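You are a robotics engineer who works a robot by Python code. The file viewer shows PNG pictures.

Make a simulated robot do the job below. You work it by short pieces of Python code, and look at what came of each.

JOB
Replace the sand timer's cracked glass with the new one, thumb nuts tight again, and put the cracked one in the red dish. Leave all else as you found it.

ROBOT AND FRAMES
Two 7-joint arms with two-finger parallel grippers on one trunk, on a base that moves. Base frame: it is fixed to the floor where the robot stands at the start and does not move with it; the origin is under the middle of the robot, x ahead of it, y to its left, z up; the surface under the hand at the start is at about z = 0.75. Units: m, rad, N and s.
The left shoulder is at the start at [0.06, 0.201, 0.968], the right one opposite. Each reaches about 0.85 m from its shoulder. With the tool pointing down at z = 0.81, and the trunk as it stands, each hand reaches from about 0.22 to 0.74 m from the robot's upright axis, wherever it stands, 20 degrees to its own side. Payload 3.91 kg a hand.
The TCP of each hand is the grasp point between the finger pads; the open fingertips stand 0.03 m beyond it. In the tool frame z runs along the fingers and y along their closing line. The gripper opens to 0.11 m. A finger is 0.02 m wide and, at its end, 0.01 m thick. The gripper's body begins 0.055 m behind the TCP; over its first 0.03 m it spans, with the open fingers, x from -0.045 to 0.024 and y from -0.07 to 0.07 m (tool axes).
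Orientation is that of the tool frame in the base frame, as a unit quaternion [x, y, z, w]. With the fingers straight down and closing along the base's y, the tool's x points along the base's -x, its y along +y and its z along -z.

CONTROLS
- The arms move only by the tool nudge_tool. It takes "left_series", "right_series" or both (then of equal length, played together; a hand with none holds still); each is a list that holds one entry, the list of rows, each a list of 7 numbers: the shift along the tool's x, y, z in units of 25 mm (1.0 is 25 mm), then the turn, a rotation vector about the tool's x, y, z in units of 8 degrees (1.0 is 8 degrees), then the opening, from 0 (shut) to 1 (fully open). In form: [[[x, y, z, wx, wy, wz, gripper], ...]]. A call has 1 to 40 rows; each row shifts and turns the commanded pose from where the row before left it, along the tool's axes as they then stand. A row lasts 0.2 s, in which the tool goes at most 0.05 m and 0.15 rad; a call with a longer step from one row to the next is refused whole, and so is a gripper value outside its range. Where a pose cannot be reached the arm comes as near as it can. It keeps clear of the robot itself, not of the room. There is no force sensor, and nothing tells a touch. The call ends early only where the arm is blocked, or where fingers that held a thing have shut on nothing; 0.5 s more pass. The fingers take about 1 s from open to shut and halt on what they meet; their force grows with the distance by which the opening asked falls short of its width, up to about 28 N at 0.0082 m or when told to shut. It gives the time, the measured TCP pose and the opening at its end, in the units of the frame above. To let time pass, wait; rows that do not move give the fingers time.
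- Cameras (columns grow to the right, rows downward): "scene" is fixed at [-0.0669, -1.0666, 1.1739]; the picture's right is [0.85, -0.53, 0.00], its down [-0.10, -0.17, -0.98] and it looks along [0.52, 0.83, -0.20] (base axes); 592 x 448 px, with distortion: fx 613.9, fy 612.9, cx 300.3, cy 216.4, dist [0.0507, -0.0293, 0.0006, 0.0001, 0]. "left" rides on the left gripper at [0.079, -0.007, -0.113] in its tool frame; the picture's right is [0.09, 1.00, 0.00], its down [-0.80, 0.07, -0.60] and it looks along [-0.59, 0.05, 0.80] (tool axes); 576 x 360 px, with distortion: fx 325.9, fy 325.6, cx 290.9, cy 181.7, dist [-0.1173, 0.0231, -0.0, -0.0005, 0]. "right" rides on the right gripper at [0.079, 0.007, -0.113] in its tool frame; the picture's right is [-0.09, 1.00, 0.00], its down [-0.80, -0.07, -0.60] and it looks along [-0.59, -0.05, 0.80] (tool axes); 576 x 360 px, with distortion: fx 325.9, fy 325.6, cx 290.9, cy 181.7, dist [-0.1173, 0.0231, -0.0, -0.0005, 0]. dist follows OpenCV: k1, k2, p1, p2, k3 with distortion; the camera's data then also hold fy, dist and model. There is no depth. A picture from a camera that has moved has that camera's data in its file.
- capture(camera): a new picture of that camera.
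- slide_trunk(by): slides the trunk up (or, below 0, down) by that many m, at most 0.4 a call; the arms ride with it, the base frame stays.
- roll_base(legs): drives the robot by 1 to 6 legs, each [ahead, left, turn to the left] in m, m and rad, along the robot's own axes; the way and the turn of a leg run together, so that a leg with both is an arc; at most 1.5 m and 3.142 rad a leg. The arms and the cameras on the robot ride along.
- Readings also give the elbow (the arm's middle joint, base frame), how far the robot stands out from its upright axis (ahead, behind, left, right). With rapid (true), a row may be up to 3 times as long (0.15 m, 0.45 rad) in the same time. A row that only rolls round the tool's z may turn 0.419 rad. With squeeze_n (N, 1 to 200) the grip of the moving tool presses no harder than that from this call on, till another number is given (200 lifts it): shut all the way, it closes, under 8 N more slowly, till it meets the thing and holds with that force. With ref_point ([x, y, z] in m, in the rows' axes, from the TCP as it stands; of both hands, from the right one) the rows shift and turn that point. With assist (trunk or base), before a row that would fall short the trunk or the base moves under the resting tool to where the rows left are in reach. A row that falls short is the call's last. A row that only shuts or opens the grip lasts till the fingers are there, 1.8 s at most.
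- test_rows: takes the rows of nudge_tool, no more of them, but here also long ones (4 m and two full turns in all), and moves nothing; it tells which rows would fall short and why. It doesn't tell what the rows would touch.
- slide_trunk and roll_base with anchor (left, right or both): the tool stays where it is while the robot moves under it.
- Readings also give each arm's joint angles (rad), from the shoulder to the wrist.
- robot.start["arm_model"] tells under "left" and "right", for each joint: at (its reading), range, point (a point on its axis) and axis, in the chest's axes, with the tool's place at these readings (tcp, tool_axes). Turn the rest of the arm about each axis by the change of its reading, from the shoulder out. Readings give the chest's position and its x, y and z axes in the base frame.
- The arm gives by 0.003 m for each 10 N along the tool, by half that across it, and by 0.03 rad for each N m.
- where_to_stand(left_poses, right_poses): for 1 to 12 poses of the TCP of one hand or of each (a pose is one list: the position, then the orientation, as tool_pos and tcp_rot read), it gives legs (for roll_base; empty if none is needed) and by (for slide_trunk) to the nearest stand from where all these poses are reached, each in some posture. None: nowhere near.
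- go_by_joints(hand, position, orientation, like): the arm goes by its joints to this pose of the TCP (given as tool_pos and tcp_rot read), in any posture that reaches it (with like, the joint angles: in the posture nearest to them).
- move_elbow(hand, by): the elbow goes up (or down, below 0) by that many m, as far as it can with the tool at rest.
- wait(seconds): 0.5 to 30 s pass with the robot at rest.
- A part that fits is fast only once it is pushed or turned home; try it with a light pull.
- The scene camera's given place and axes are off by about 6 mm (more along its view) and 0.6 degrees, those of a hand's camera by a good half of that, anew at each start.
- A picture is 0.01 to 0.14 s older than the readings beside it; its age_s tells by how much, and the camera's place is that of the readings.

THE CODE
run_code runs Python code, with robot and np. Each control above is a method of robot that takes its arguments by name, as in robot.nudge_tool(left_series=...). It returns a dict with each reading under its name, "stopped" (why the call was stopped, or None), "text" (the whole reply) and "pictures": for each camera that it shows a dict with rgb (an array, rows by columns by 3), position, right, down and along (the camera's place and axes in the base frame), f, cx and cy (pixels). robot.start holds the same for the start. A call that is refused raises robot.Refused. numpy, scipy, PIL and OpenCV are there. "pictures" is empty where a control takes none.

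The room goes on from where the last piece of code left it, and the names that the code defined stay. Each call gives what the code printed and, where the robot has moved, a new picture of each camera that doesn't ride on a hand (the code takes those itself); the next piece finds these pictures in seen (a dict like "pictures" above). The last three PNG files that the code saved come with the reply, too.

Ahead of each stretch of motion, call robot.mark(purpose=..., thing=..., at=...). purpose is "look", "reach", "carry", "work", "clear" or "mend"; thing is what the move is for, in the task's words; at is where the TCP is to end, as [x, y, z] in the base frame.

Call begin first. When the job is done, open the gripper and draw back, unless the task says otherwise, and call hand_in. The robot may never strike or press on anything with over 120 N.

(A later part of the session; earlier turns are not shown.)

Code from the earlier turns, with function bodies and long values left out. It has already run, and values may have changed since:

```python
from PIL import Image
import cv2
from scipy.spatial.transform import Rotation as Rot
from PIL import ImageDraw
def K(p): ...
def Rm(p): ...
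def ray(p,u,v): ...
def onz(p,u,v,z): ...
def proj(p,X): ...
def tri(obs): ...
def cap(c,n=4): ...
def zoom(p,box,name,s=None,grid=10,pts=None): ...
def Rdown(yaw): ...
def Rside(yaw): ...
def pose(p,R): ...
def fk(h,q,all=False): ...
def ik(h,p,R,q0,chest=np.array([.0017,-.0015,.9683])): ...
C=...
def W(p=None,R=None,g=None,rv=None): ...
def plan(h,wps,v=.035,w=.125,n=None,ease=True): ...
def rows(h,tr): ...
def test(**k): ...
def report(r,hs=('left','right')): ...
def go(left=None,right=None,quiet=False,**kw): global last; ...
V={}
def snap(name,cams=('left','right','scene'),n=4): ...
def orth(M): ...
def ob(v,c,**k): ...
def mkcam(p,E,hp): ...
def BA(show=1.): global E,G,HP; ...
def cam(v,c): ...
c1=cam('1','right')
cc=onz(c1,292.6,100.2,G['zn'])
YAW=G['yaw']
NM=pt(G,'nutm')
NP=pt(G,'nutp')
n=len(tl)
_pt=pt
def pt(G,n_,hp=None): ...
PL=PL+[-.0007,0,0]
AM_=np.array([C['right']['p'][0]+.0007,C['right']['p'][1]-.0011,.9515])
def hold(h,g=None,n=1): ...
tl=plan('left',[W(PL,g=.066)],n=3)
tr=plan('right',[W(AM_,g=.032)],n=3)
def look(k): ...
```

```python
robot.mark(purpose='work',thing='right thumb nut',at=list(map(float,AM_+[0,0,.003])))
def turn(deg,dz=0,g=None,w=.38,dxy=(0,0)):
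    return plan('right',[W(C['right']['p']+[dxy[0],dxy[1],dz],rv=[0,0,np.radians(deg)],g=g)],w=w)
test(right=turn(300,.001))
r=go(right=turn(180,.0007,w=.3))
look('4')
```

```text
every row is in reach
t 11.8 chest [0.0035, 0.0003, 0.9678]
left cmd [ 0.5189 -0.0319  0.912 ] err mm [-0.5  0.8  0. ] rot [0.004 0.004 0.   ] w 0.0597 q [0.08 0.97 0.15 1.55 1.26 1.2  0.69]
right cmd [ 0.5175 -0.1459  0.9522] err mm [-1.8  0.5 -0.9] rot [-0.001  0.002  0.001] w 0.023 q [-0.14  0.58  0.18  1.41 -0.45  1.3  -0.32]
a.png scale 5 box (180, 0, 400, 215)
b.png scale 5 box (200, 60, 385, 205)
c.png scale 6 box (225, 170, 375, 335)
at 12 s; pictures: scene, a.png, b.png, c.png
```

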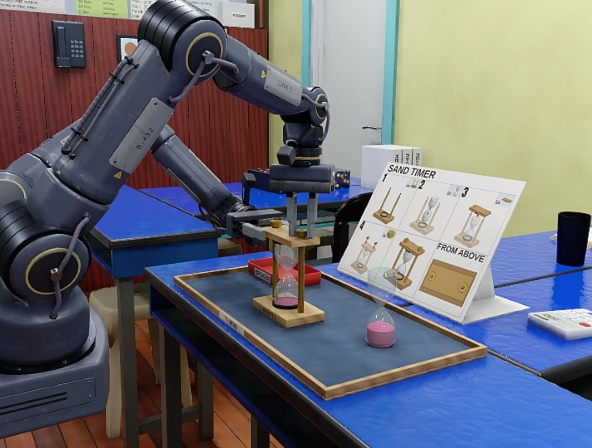

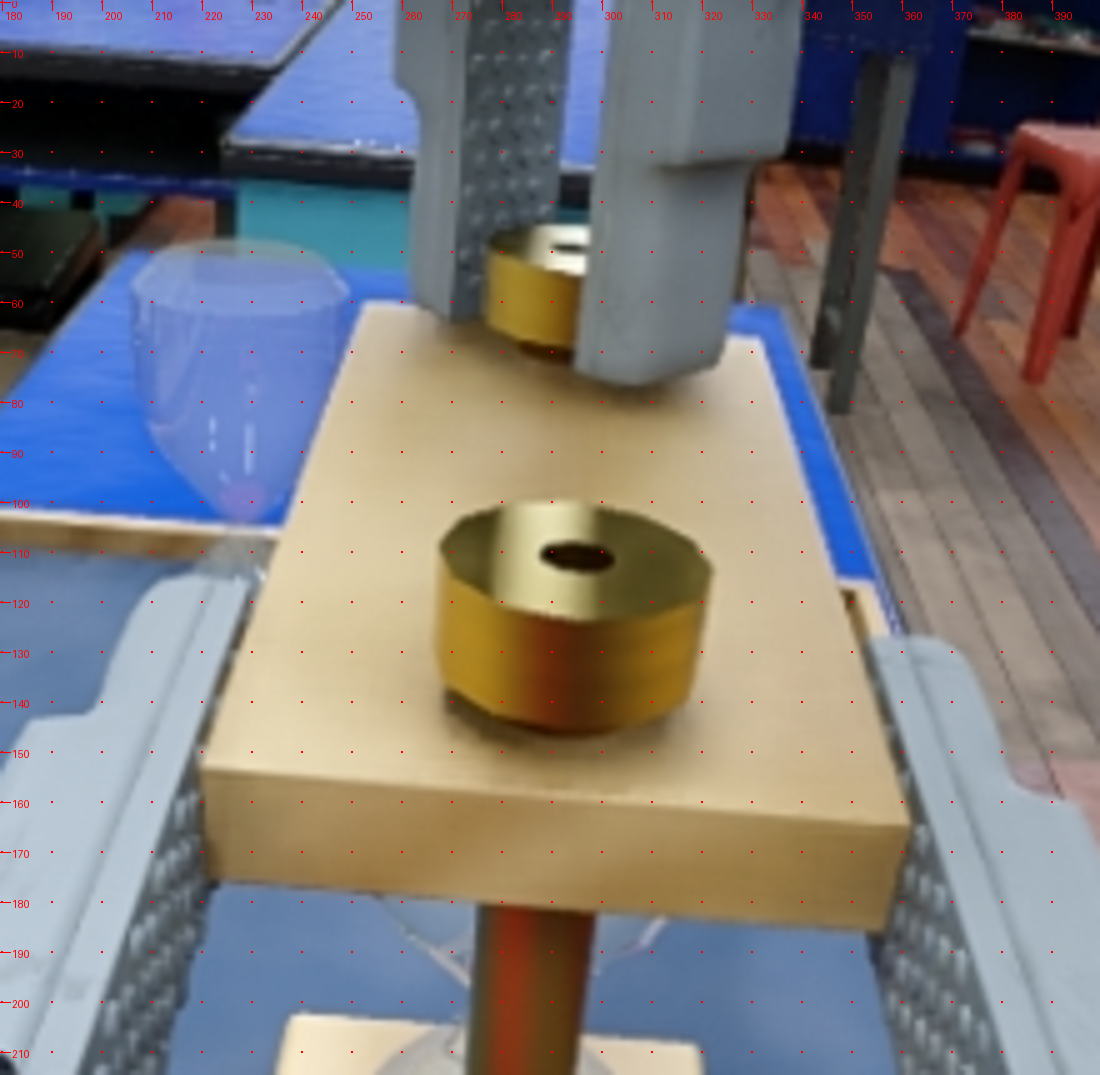

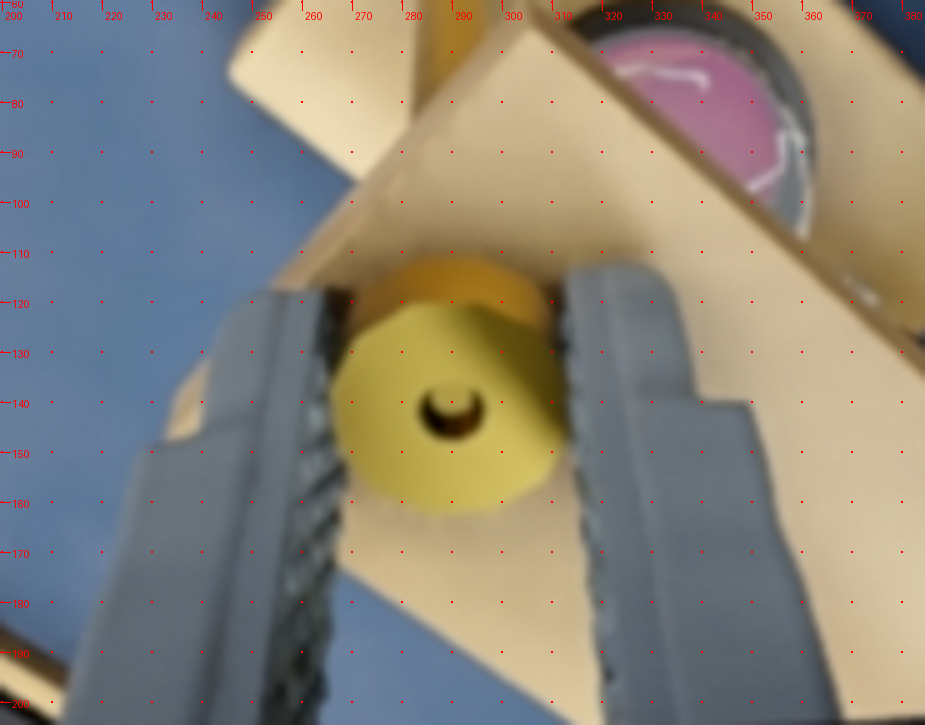

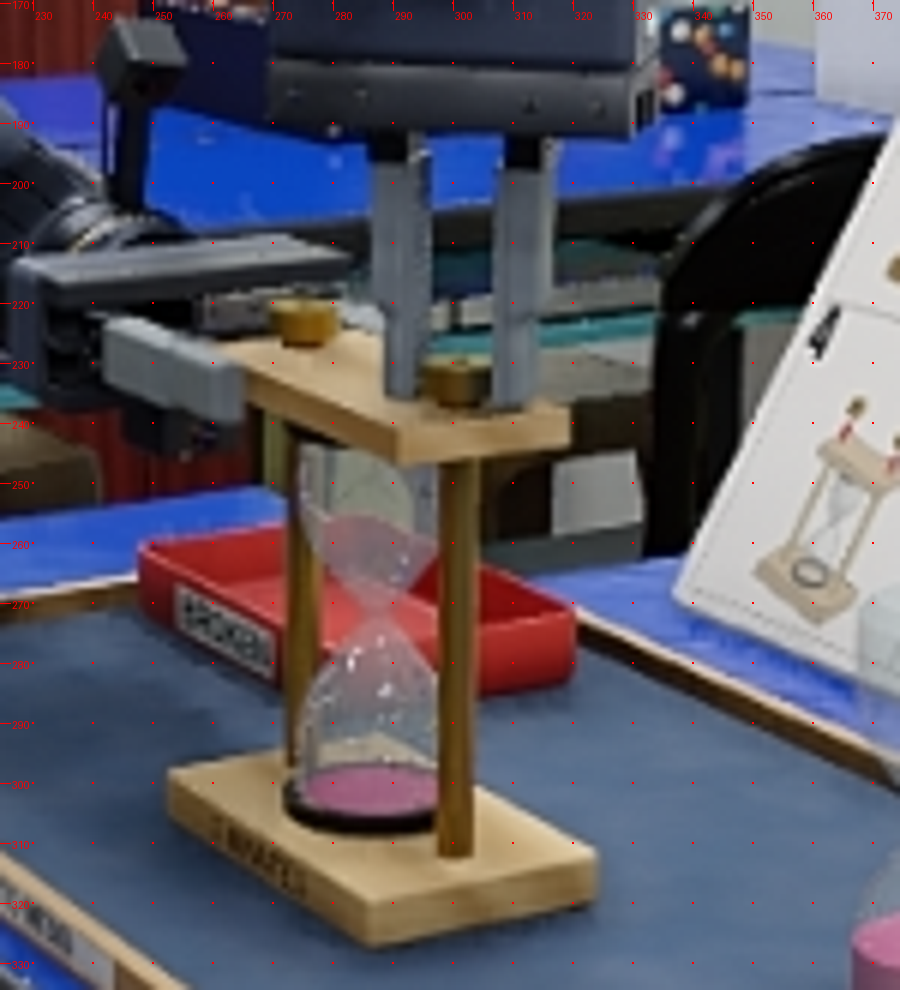

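```python
r=go(right=turn(120,.0023))
def cmp(keys,c,box,name,s=8):
    ims=[]
    for k in keys:
        x0,y0,x1,y1=box
        im=Image.fromarray(V[k,c]['rgb']).crop(box).resize(((x1-x0)*s,(y1-y0)*s),Image.BICUBIC);d=ImageDraw.Draw(im)
        for x in range(-(-x0//10)*10,x1,10):
            d.text(((x-x0+.5)*s,0),str(x),fill='red')
            for y in range(-(-y0//10)*10,y1,10):
                X=(x-x0+.5)*s;Y=(y-y0+.5)*s;d.rectangle([X-1,Y-1,X,Y],fill='red');d.text((0,Y-4),str(y),fill='red')
        ims.append(np.array(im))
    Image.fromarray(np.hstack(ims)).save(name)
snap('5')
cmp('345','left',(245,25,340,90),'a.png',6)
cmp('345','right',(250,100,330,175),'b.png',6)
cmp('345','scene',(245,210,330,335),'c.png',6)
```

```text
t 13.6 chest [0.0029, -0.0011, 0.9691]
left cmd [ 0.5189 -0.0319  0.912 ] err mm [ 1.2 -1.1 -0.8] rot [-0.002  0.002  0.004] w 0.0597 q [0.09 0.98 0.15 1.55 1.26 1.2  0.69]
right cmd [ 0.5175 -0.1459  0.9545] err mm [-1.7  0.6 -0.7] rot [ 0.001  0.006 -0.004] w 0.023 q [ 0.12  0.64  0.59  1.4  -0.67  1.4  -2.26]
at 14 s; pictures: scene, a.png, b.png, c.png
```

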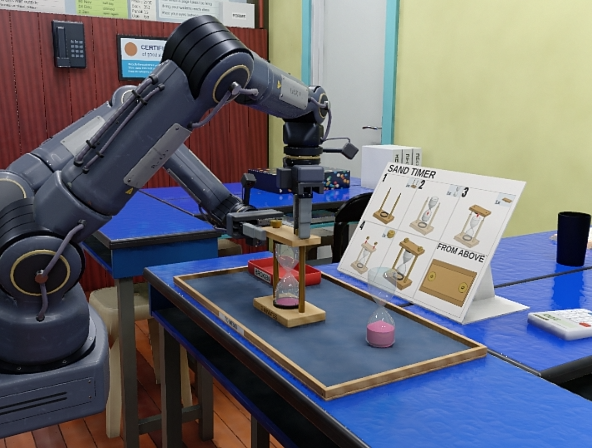

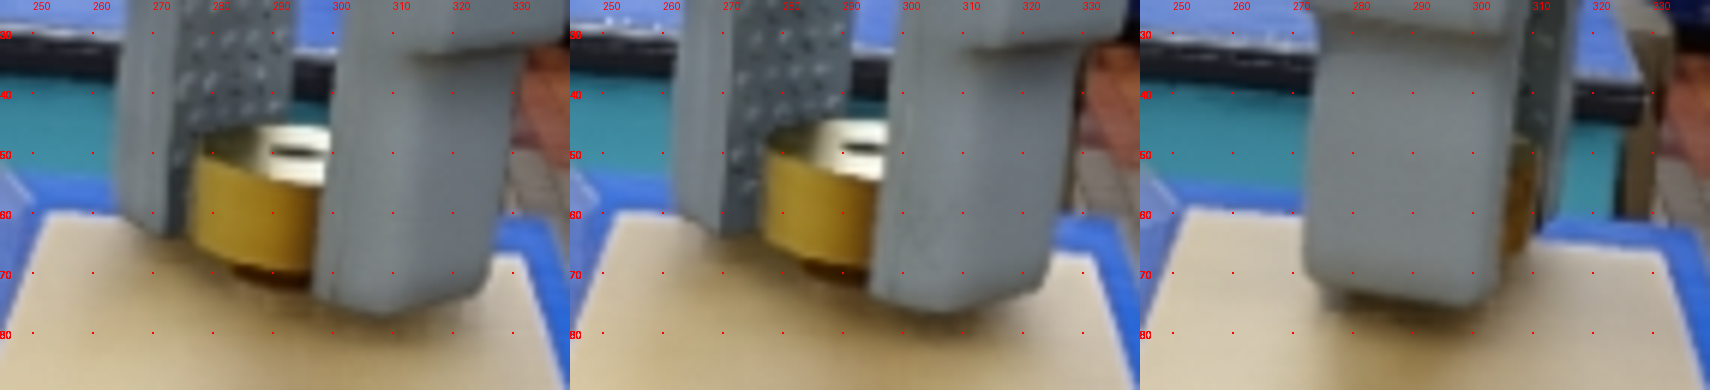

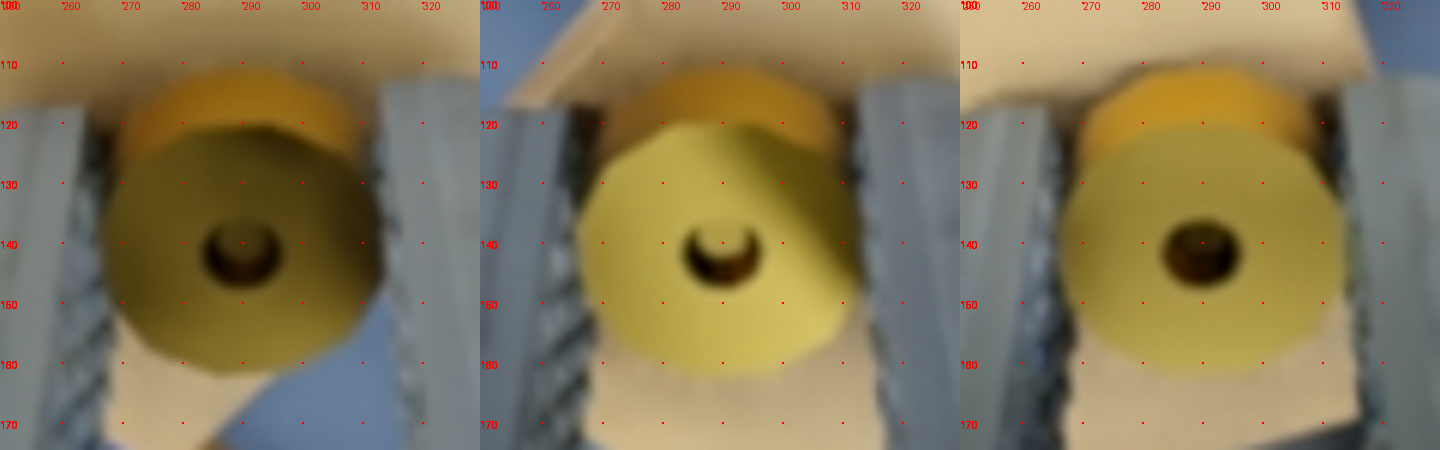

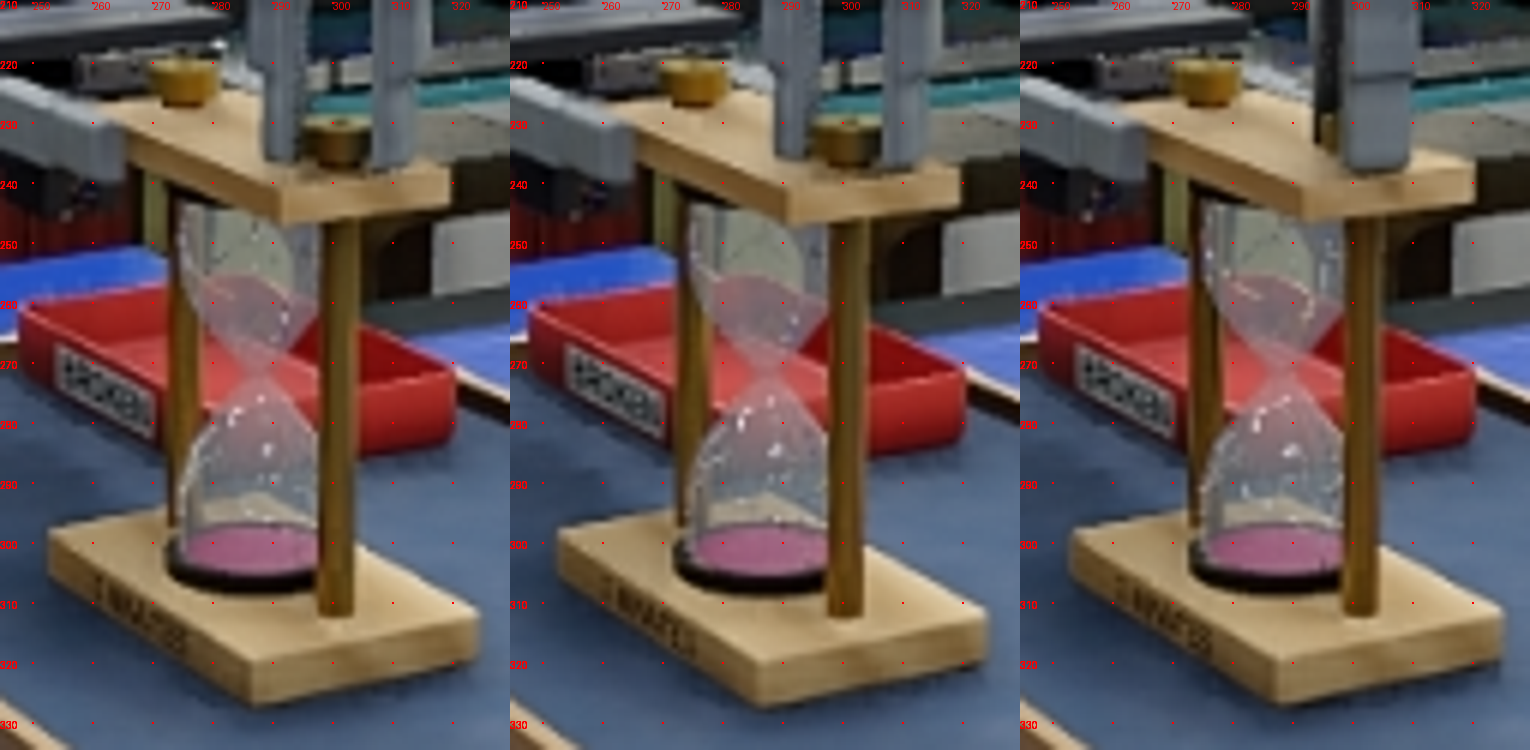

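```python
def chain(h,*fs):
    """join several planned pieces into one call"""
    save=dict(C[h]);out=[]
    for f in fs:
        t=f();out+=t;C[h]=dict(p=np.array(t[-1][0]),R=t[-1][1],g=t[-1][2])
    C[h]=save;return out
GO=.032
r=go(right=chain('right',lambda:turn(30,-.0014),lambda:hold('right',GO),lambda:turn(-330,-.0008,w=.4)))
snap('6')
r=go(right=chain('right',lambda:hold('right',0),lambda:turn(330,.0028,w=.4)))
snap('7')
cmp('567','left',(245,25,340,90),'a.png',6)
cmp('567','right',(250,100,330,175),'b.png',6)
cmp('567','scene',(245,210,330,335),'c.png',6)
```

```text
t 18.4 chest [0.0027, -0.0, 0.969]
left cmd [ 0.5189 -0.0319  0.912 ] err mm [ 0.1 -1.2 -0.8] rot [ 0.007  0.003 -0.001] w 0.0597 q [0.08 0.98 0.15 1.54 1.26 1.2  0.69]
right cmd [ 0.5175 -0.1459  0.9523] err mm [-1.3 -0.1  1.6] rot [ 0.002  0.001 -0.004] w 0.0318 q [-0.55  0.61 -0.47  1.41 -0.09  1.23  2.56]
t 22.7 chest [0.0031, -0.0, 0.969]
left cmd [ 0.5189 -0.0319  0.912 ] err mm [ 1.6 -1.  -1.4] rot [ 0.     0.002 -0.002] w 0.0597 q [0.09 0.98 0.15 1.54 1.25 1.21 0.69]
right cmd [ 0.5175 -0.1459  0.9551] err mm [-0.   1.2 -1.5] rot [-0.     0.004  0.   ] w 0.0212 q [ 0.16  0.66  0.68  1.4  -0.72  1.42 -2.76]
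at 23 s; pictures: scene, a.png, b.png, c.png
```

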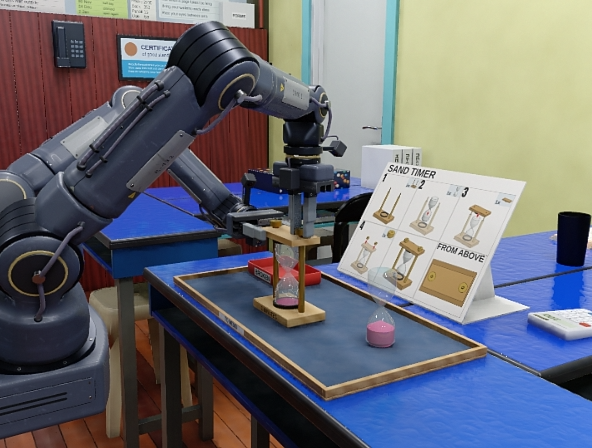

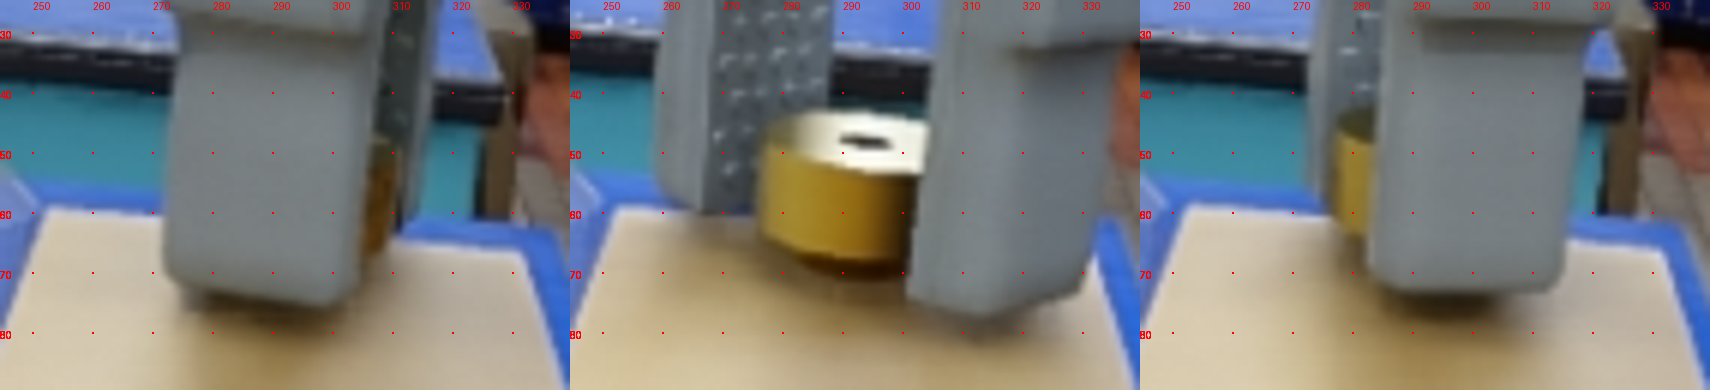

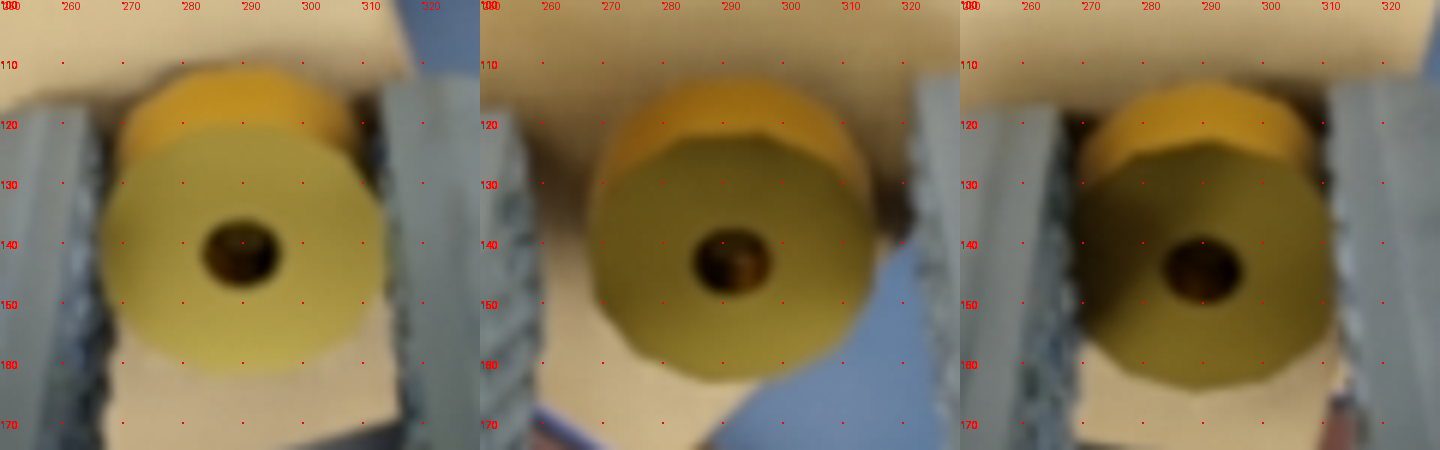

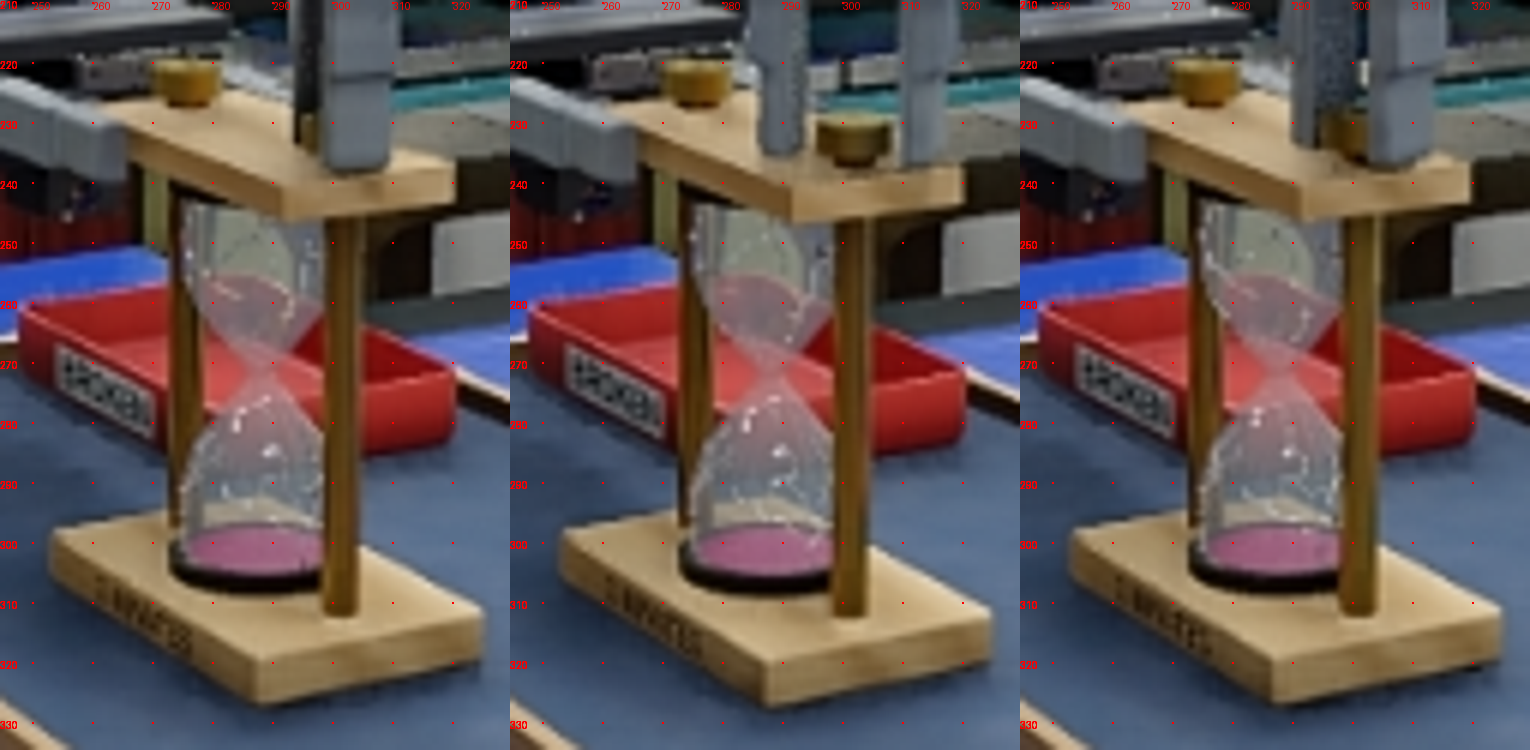

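```python
def shift(a,b,c,box,m=12,s=8):
    x0,y0,x1,y1=box
    A=cv2.resize(V[a,c]['rgb'],None,fx=s,fy=s,interpolation=cv2.INTER_CUBIC);B=cv2.resize(V[b,c]['rgb'],None,fx=s,fy=s,interpolation=cv2.INTER_CUBIC)
    X0=max(0,x0-m);Y0=max(0,y0-m)
    res=cv2.matchTemplate(B[Y0*s:(y1+m)*s,X0*s:(x1+m)*s],A[y0*s:y1*s,x0*s:x1*s],cv2.TM_CCOEFF_NORMED)
    _,mx,_,l=cv2.minMaxLoc(res);return (l[0]/s+X0-x0,l[1]/s+Y0-y0,round(mx,2))
r=go(right=plan('right',[W(C['right']['p']+[0,0,.002])],n=2))
snap('8')
print('plate',shift('7','8','left',(246,54,260,68)),'finger',shift('7','8','left',(290,24,320,40)),'glass',shift('7','8','left',(205,45,240,100)),'base',shift('7','8','scene',(275,305,328,330)))
cmp('378','left',(245,25,340,90),'a.png',6)
cmp('378','right',(250,100,330,175),'b.png',6)
cmp('378','scene',(245,210,330,335),'c.png',6)
```

```text
t 23.6 chest [0.0031, -0.0, 0.969]
left cmd [ 0.5189 -0.0319  0.912 ] err mm [ 1.7 -1.5 -1.3] rot [-0.004  0.002 -0.002] w 0.0597 q [0.09 0.98 0.15 1.54 1.26 1.21 0.69]
right cmd [ 0.5175 -0.1459  0.9571] err mm [ 0.6  1.1 -0.8] rot [-0.004  0.001 -0.004] w 0.0212 q [ 0.16  0.66  0.67  1.4  -0.72  1.43 -2.76]
plate (-0.125, -1.25, 0.95) finger (-0.5, -1.875, 0.95) glass (0.125, 1.0, 0.99) base (0.625, -0.375, 0.99)
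at 24 s; pictures: scene, a.png, b.png, c.png
```

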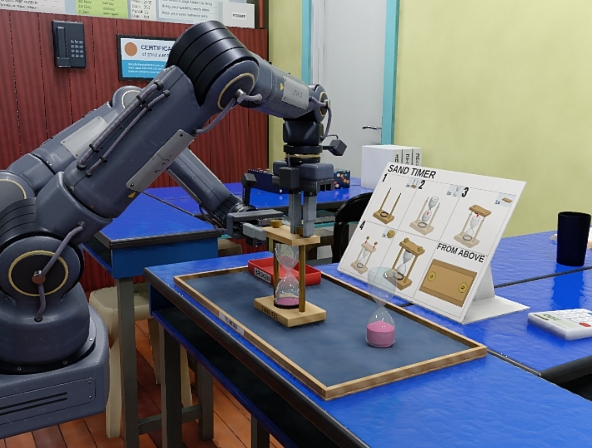

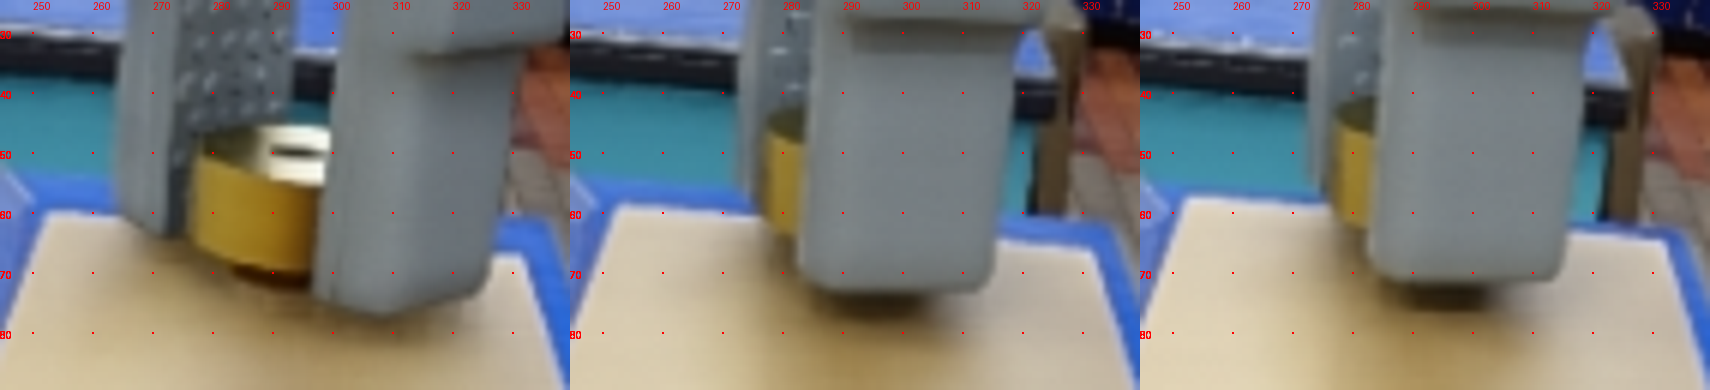

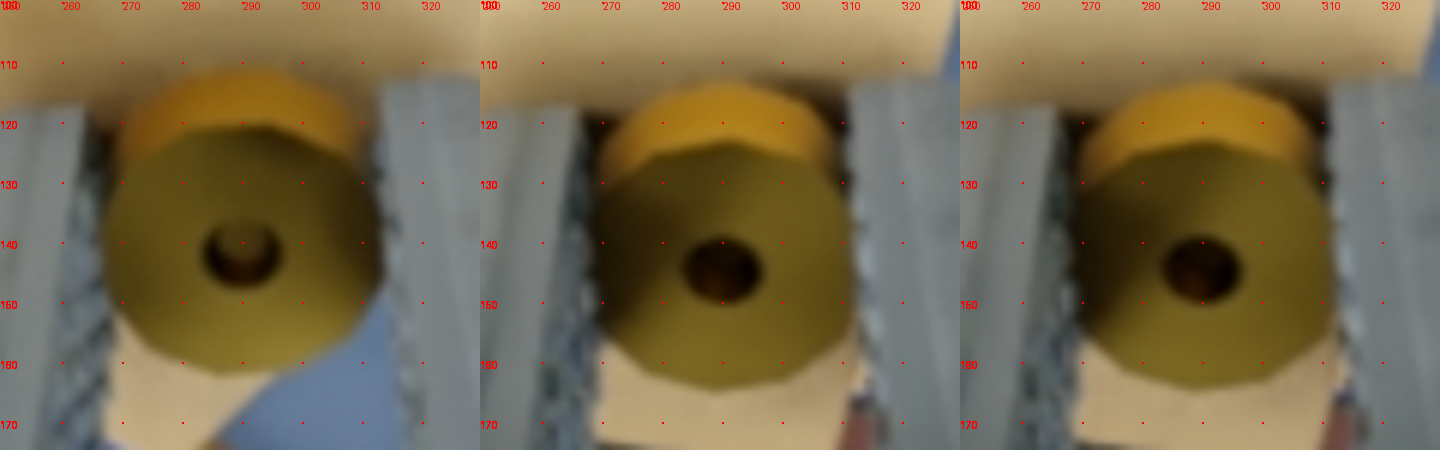

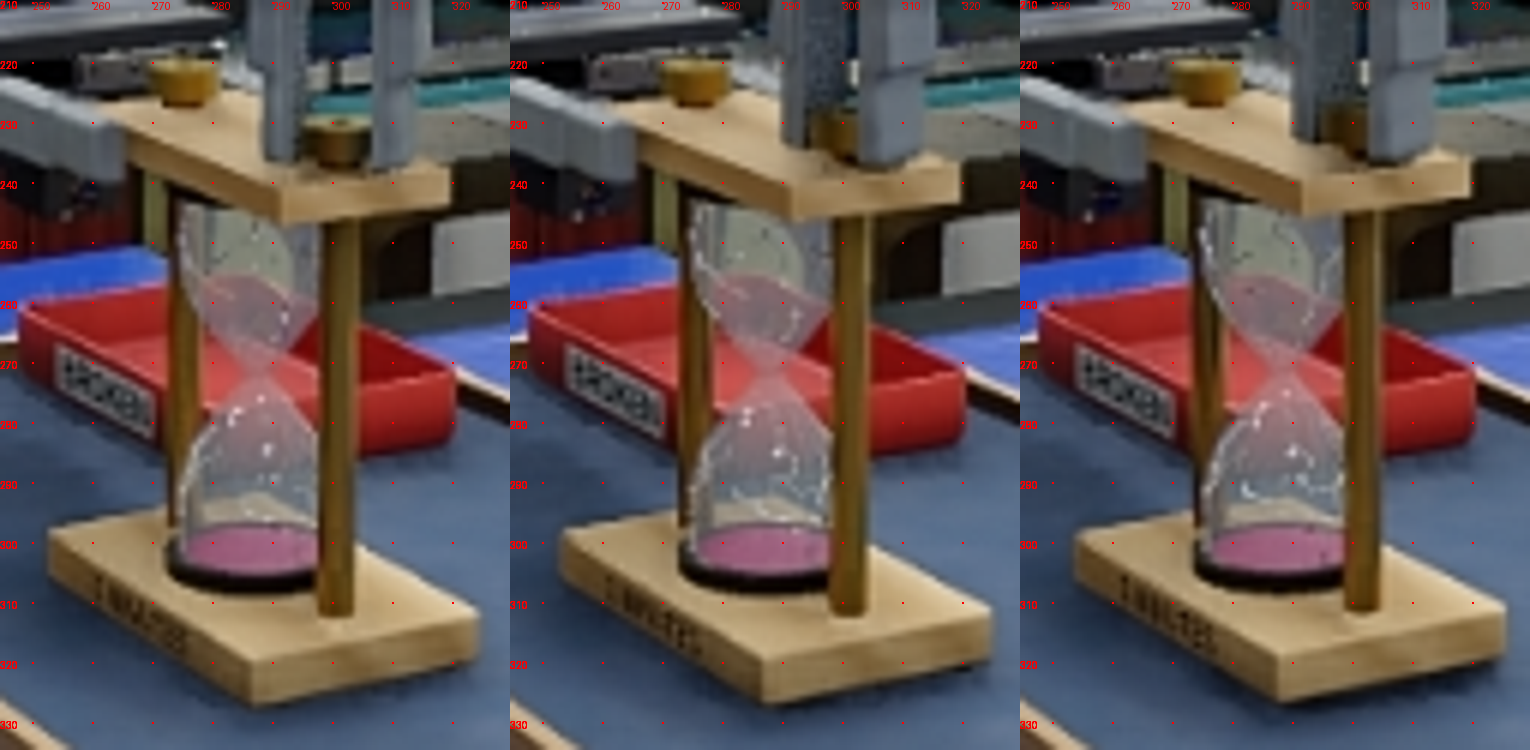

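```python
r=go(right=chain('right',lambda:plan('right',[W(C['right']['p']+[0,0,-.0038])],n=2),lambda:hold('right',GO),lambda:turn(-330,0,w=.4)))
snap('9')
print('plate',shift('3','9','left',(246,54,260,68)),'glass',shift('3','9','left',(205,45,240,100)),'base',shift('3','9','scene',(275,305,328,330)),'nut',shift('3','9','left',(277,43,296,72)))
r=go(right=chain('right',lambda:hold('right',0),lambda:turn(330,.0028,w=.4)))
snap('10')
print('plate',shift('7','10','left',(246,54,260,68)),'finger',shift('7','10','left',(290,24,320,40)),'glass',shift('7','10','left',(205,45,240,100)),'base',shift('7','10','scene',(275,305,328,330)),'nut',shift('7','10','left',(275,40,286,58)))
cmp(['7','9','10'],'left',(245,25,340,90),'a.png',6)
cmp(['7','9','10'],'right',(250,100,330,175),'b.png',6)
cmp(['3','9','10'],'scene',(245,210,330,335),'c.png',6)
```

```text
t 28.2 chest [0.003, -0.0012, 0.9685]
left cmd [ 0.5189 -0.0319  0.912 ] err mm [ 0.1 -1.5  0.6] rot [ 0.004  0.002 -0.002] w 0.0597 q [0.08 0.98 0.15 1.54 1.26 1.2  0.69]
right cmd [ 0.5175 -0.1459  0.9533] err mm [-1.5  1.2  0.1] rot [-0.002 -0.001 -0.004] w 0.0324 q [-0.56  0.61 -0.46  1.41 -0.09  1.23  2.57]
plate (-0.25, -2.375, 0.91) glass (-0.25, 0.375, 0.99) base (1.25, -0.125, 0.99) nut (-2.25, -5.5, 0.8)
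t 32.5 chest [0.0028, -0.0016, 0.9682]
left cmd [ 0.5189 -0.0319  0.912 ] err mm [ 0.3 -2.  -1.1] rot [-0.002  0.002 -0.004] w 0.0597 q [0.09 0.98 0.15 1.54 1.26 1.21 0.69]
right cmd [ 0.5175 -0.1459  0.9561] err mm [0.2 1.2 0.2] rot [-0.005  0.005 -0.004] w 0.0213 q [ 0.16  0.66  0.68  1.4  -0.72  1.43 -2.76]
plate (-0.125, -1.375, 0.96) finger (-0.625, -1.875, 0.95) glass (0.125, 0.5, 0.99) base (0.625, -0.375, 0.99) nut (-0.125, -3.0, 0.97)
at 32 s; pictures: scene, a.png, b.png, c.png
```

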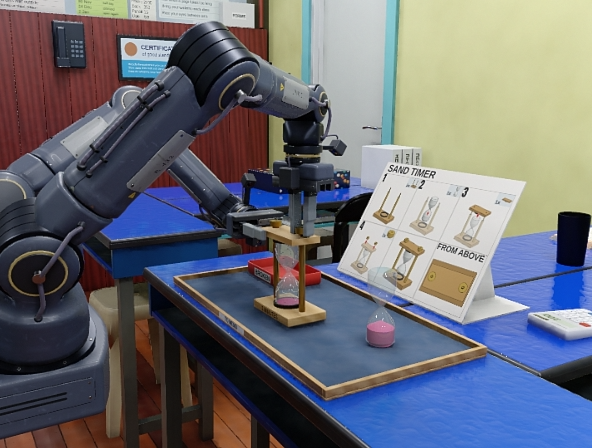

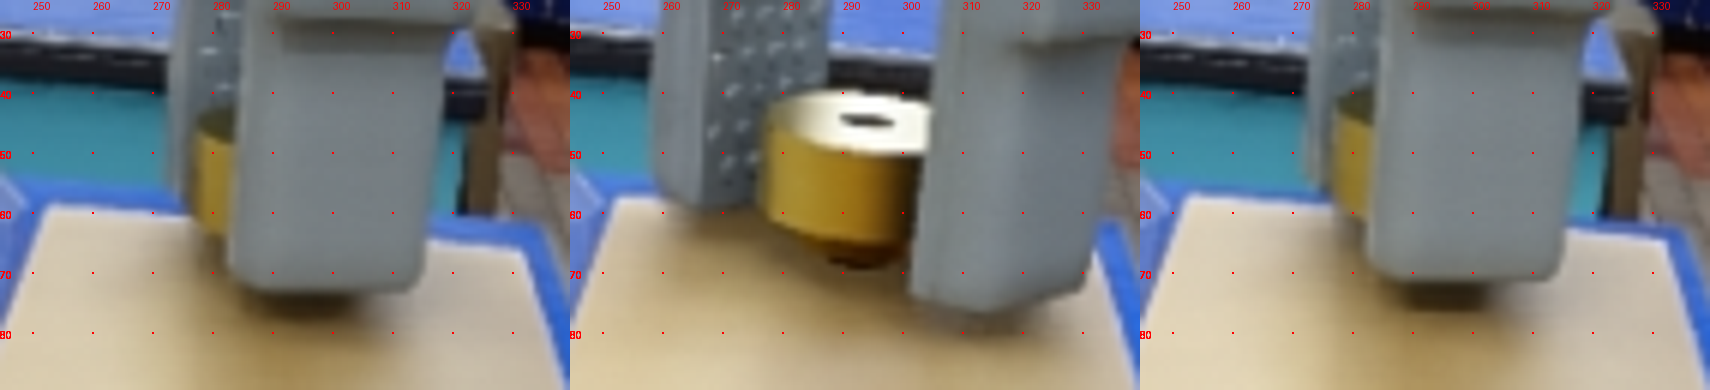

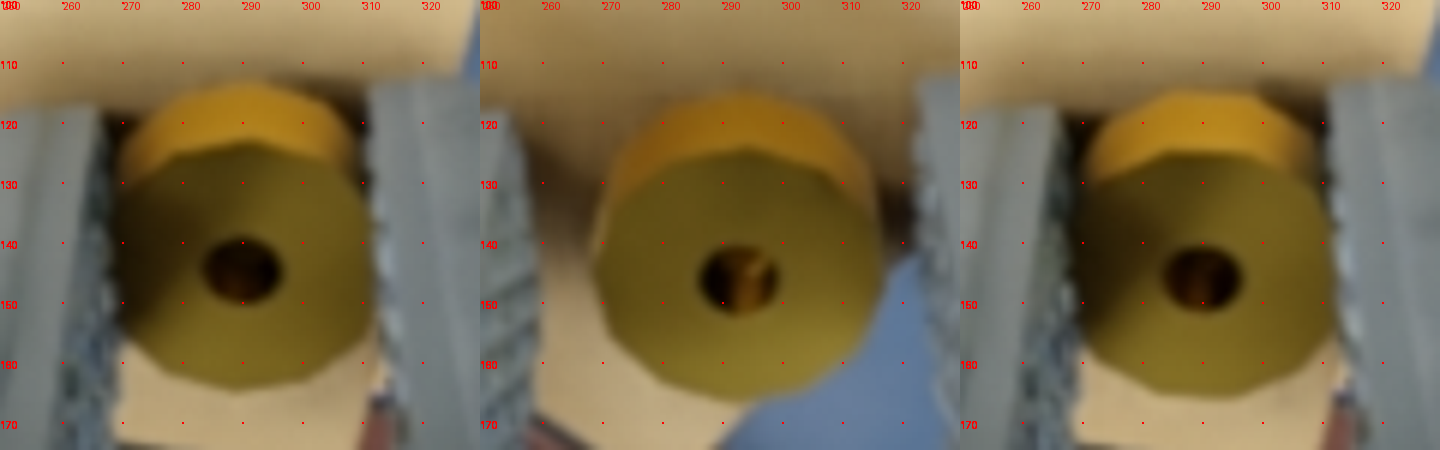

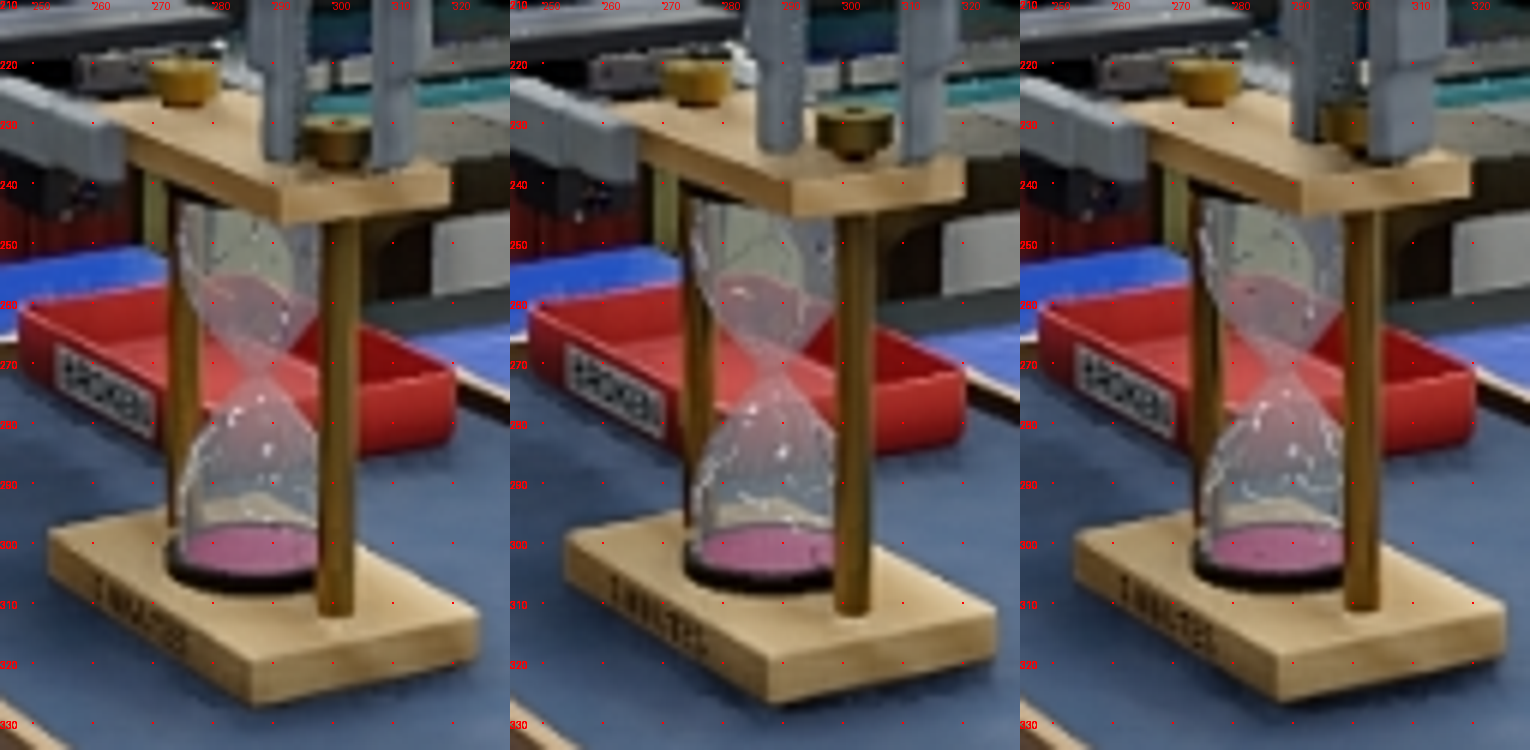

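```python
r=go(right=chain('right',lambda:hold('right',GO),lambda:turn(-330,-.0008,w=.4)))
snap('11')
print('plate',shift('9','11','left',(246,51,260,65)),'glass',shift('9','11','left',(205,45,240,100)),'base',shift('9','11','scene',(275,305,328,330)),'nut',shift('9','11','left',(275,37,300,68)))
r=go(right=chain('right',lambda:hold('right',0),lambda:turn(330,.003,w=.4)))
snap('12')
print('plate',shift('10','12','left',(246,51,260,65)),'finger',shift('10','12','left',(290,22,320,38)),'glass',shift('10','12','left',(205,45,240,100)),'base',shift('10','12','scene',(275,305,328,330)),'nut',shift('10','12','left',(275,37,286,55)))
cmp(['10','11','12'],'left',(245,25,340,90),'a.png',6)
cmp(['10','11','12'],'right',(250,100,330,175),'b.png',6)
cmp(['3','11','12'],'scene',(245,210,330,335),'c.png',6)
```

```text
t 36.5 chest [0.0025, -0.0014, 0.9685]
left cmd [ 0.5189 -0.0319  0.912 ] err mm [-0.1 -0.1 -0.3] rot [0.004 0.002 0.002] w 0.0597 q [0.08 0.98 0.15 1.54 1.26 1.2  0.69]
right cmd [ 0.5175 -0.1459  0.9553] err mm [-0.3  1.4  1. ] rot [-0.001  0.002 -0.005] w 0.0324 q [-0.55  0.61 -0.46  1.4  -0.09  1.24  2.57]
plate (0.0, -0.125, 0.99) glass (0.0, -0.125, 1.0) base (0.0, 0.0, 1.0) nut (0.375, -1.25, 0.96)
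t 40.9 chest [0.0014, 0.0001, 0.9685]
left cmd [ 0.5189 -0.0319  0.912 ] err mm [-0.2 -0.  -0.3] rot [ 0.003  0.001 -0.001] w 0.0597 q [0.08 0.98 0.15 1.54 1.25 1.21 0.69]
right cmd [ 0.5175 -0.1459  0.9583] err mm [-1.4  0.5  1.1] rot [-0.002 -0.002 -0.002] w 0.0228 q [ 0.16  0.65  0.68  1.4  -0.72  1.43 -2.76]
plate (0.125, -0.25, 0.99) finger (3.25, -6.5, 0.97) glass (-0.125, -1.125, 0.99) base (-0.125, 0.375, 0.99) nut (1.75, -2.875, 0.95)
at 41 s; pictures: scene, a.png, b.png, c.png
```

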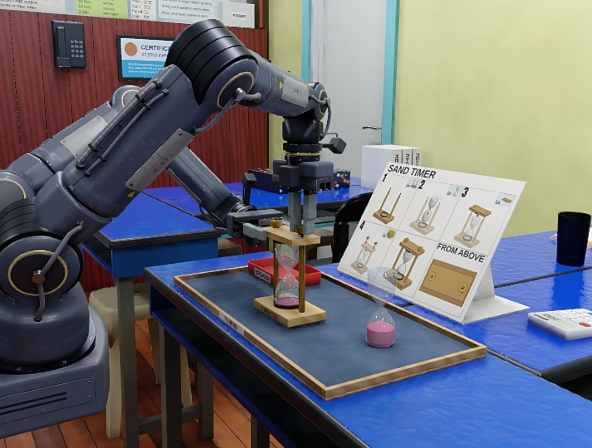

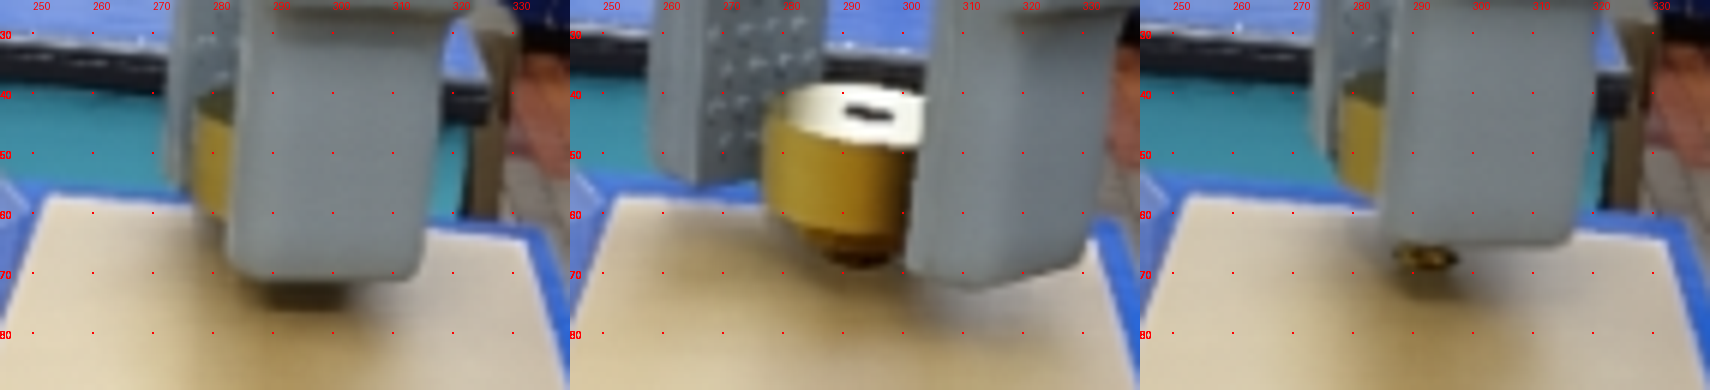

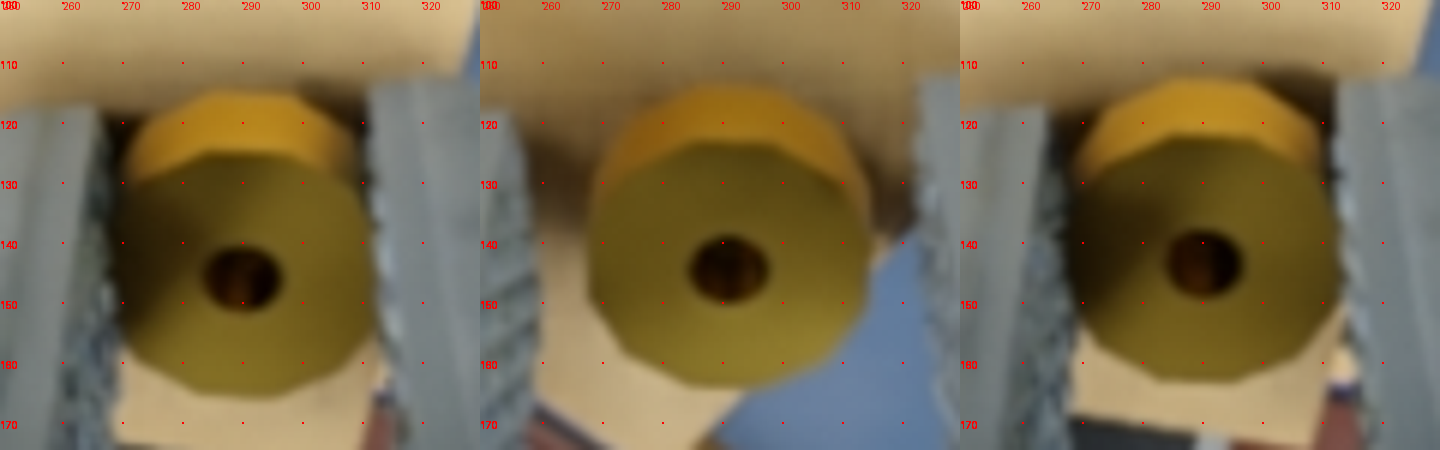

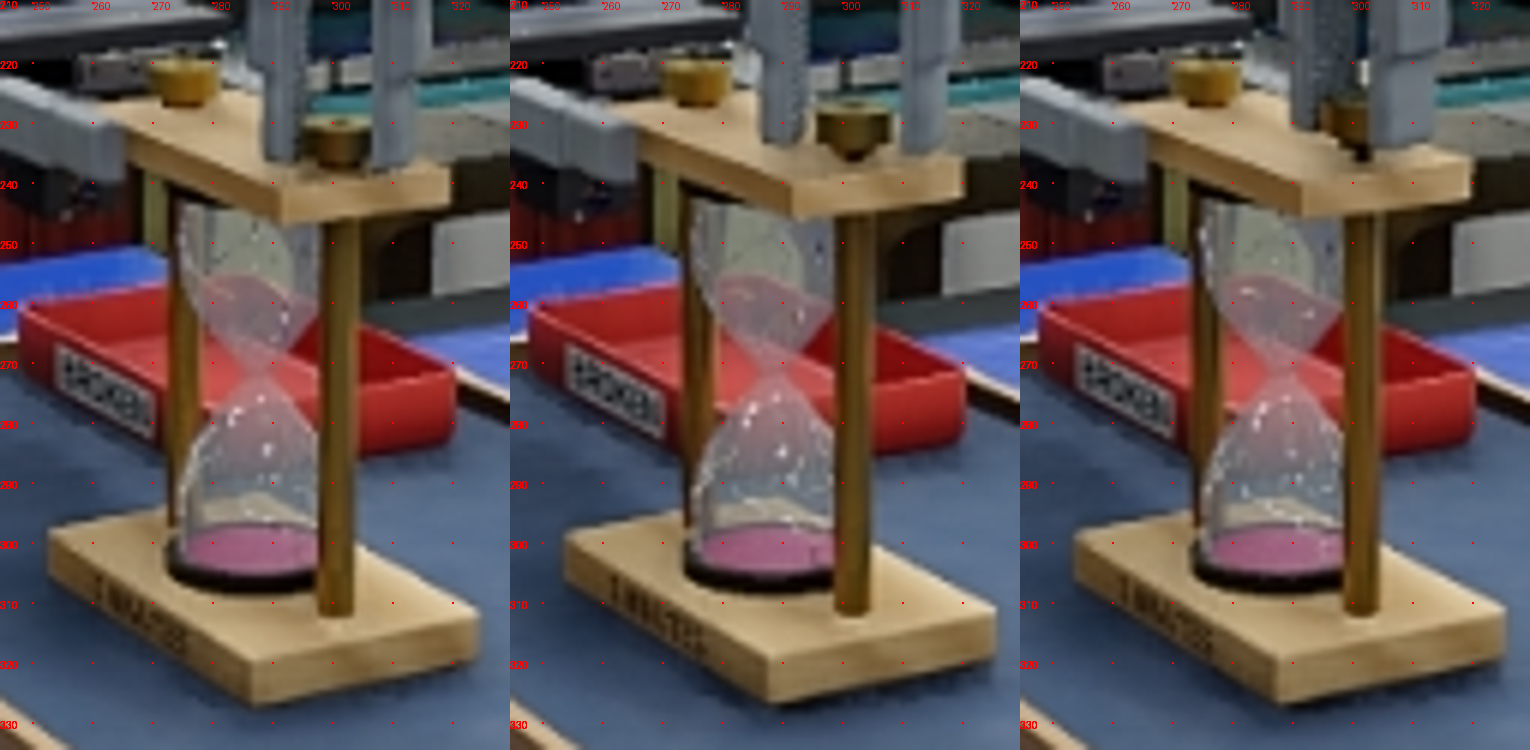

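```python
SPOT1=np.array([.445,-.27]);SPOT2=np.array([.445,-.33])
robot.mark(purpose='carry',thing='right thumb nut',at=[.445,-.33,.792])
r=go(right=plan('right',[W(C['right']['p']+[0.0005,0,.004])],n=2))
snap('13')
sp=shift('12','13','left',(246,51,260,65));sf=shift('12','13','left',(277,34,288,55));print(sp,sf,shift('12','13','left',(205,45,240,100)))
if sf[1]-sp[1]<-3.5:
    r=go(right=plan('right',[W(C['right']['p']+[0,0,.016])],n=3))
snap('14')
cmp(['12','13','14'],'left',(245,0,340,90),'a.png',6)
cmp(['12','13','14'],'scene',(245,210,330,335),'c.png',6)
zoom(V['14','right'],(0,0,576,360),'b.png',grid=20)
cs=cam('0','scene');b=pt(G,'bnm')
for z in (.755,.757,.759,.761): print(z,proj(cs,[b[0],b[1],z]))
```

```text
t 41.7 chest [0.0013, 0.0001, 0.9686]
left cmd [ 0.5189 -0.0319  0.912 ] err mm [-0.2 -0.1 -0.3] rot [ 0.004  0.002 -0.002] w 0.0597 q [0.08 0.98 0.15 1.54 1.25 1.2  0.69]
right cmd [ 0.518  -0.1459  0.9623] err mm [0.8 0.1 0.2] rot [-0. -0.  0.] w 0.0228 q [ 0.16  0.65  0.68  1.39 -0.72  1.44 -2.77]
(0.0, 0.0, 1.0) (-1.375, -6.0, 0.98) (0.25, -0.125, 0.99)
t 42.7 chest [0.0013, 0.0001, 0.9685]
left cmd [ 0.5189 -0.0319  0.912 ] err mm [-0.2 -0.1 -0.3] rot [ 0.005  0.003 -0.001] w 0.0597 q [0.08 0.98 0.15 1.54 1.25 1.2  0.69]
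right cmd [ 0.518  -0.1459  0.9783] err mm [-0.8  1.7  2. ] rot [-0. -0.  0.] w 0.0228 q [ 0.15  0.64  0.69  1.36 -0.7   1.48 -2.78]
b.png scale 2 box (0, 0, 576, 360)
0.755 [[286.72   330.0817]]
0.757 [[286.7255 329.0388]]
0.759 [[286.731  327.9953]]
0.761 [[286.7365 326.9511]]
at 43 s; pictures: scene, a.png, c.png, b.png
```

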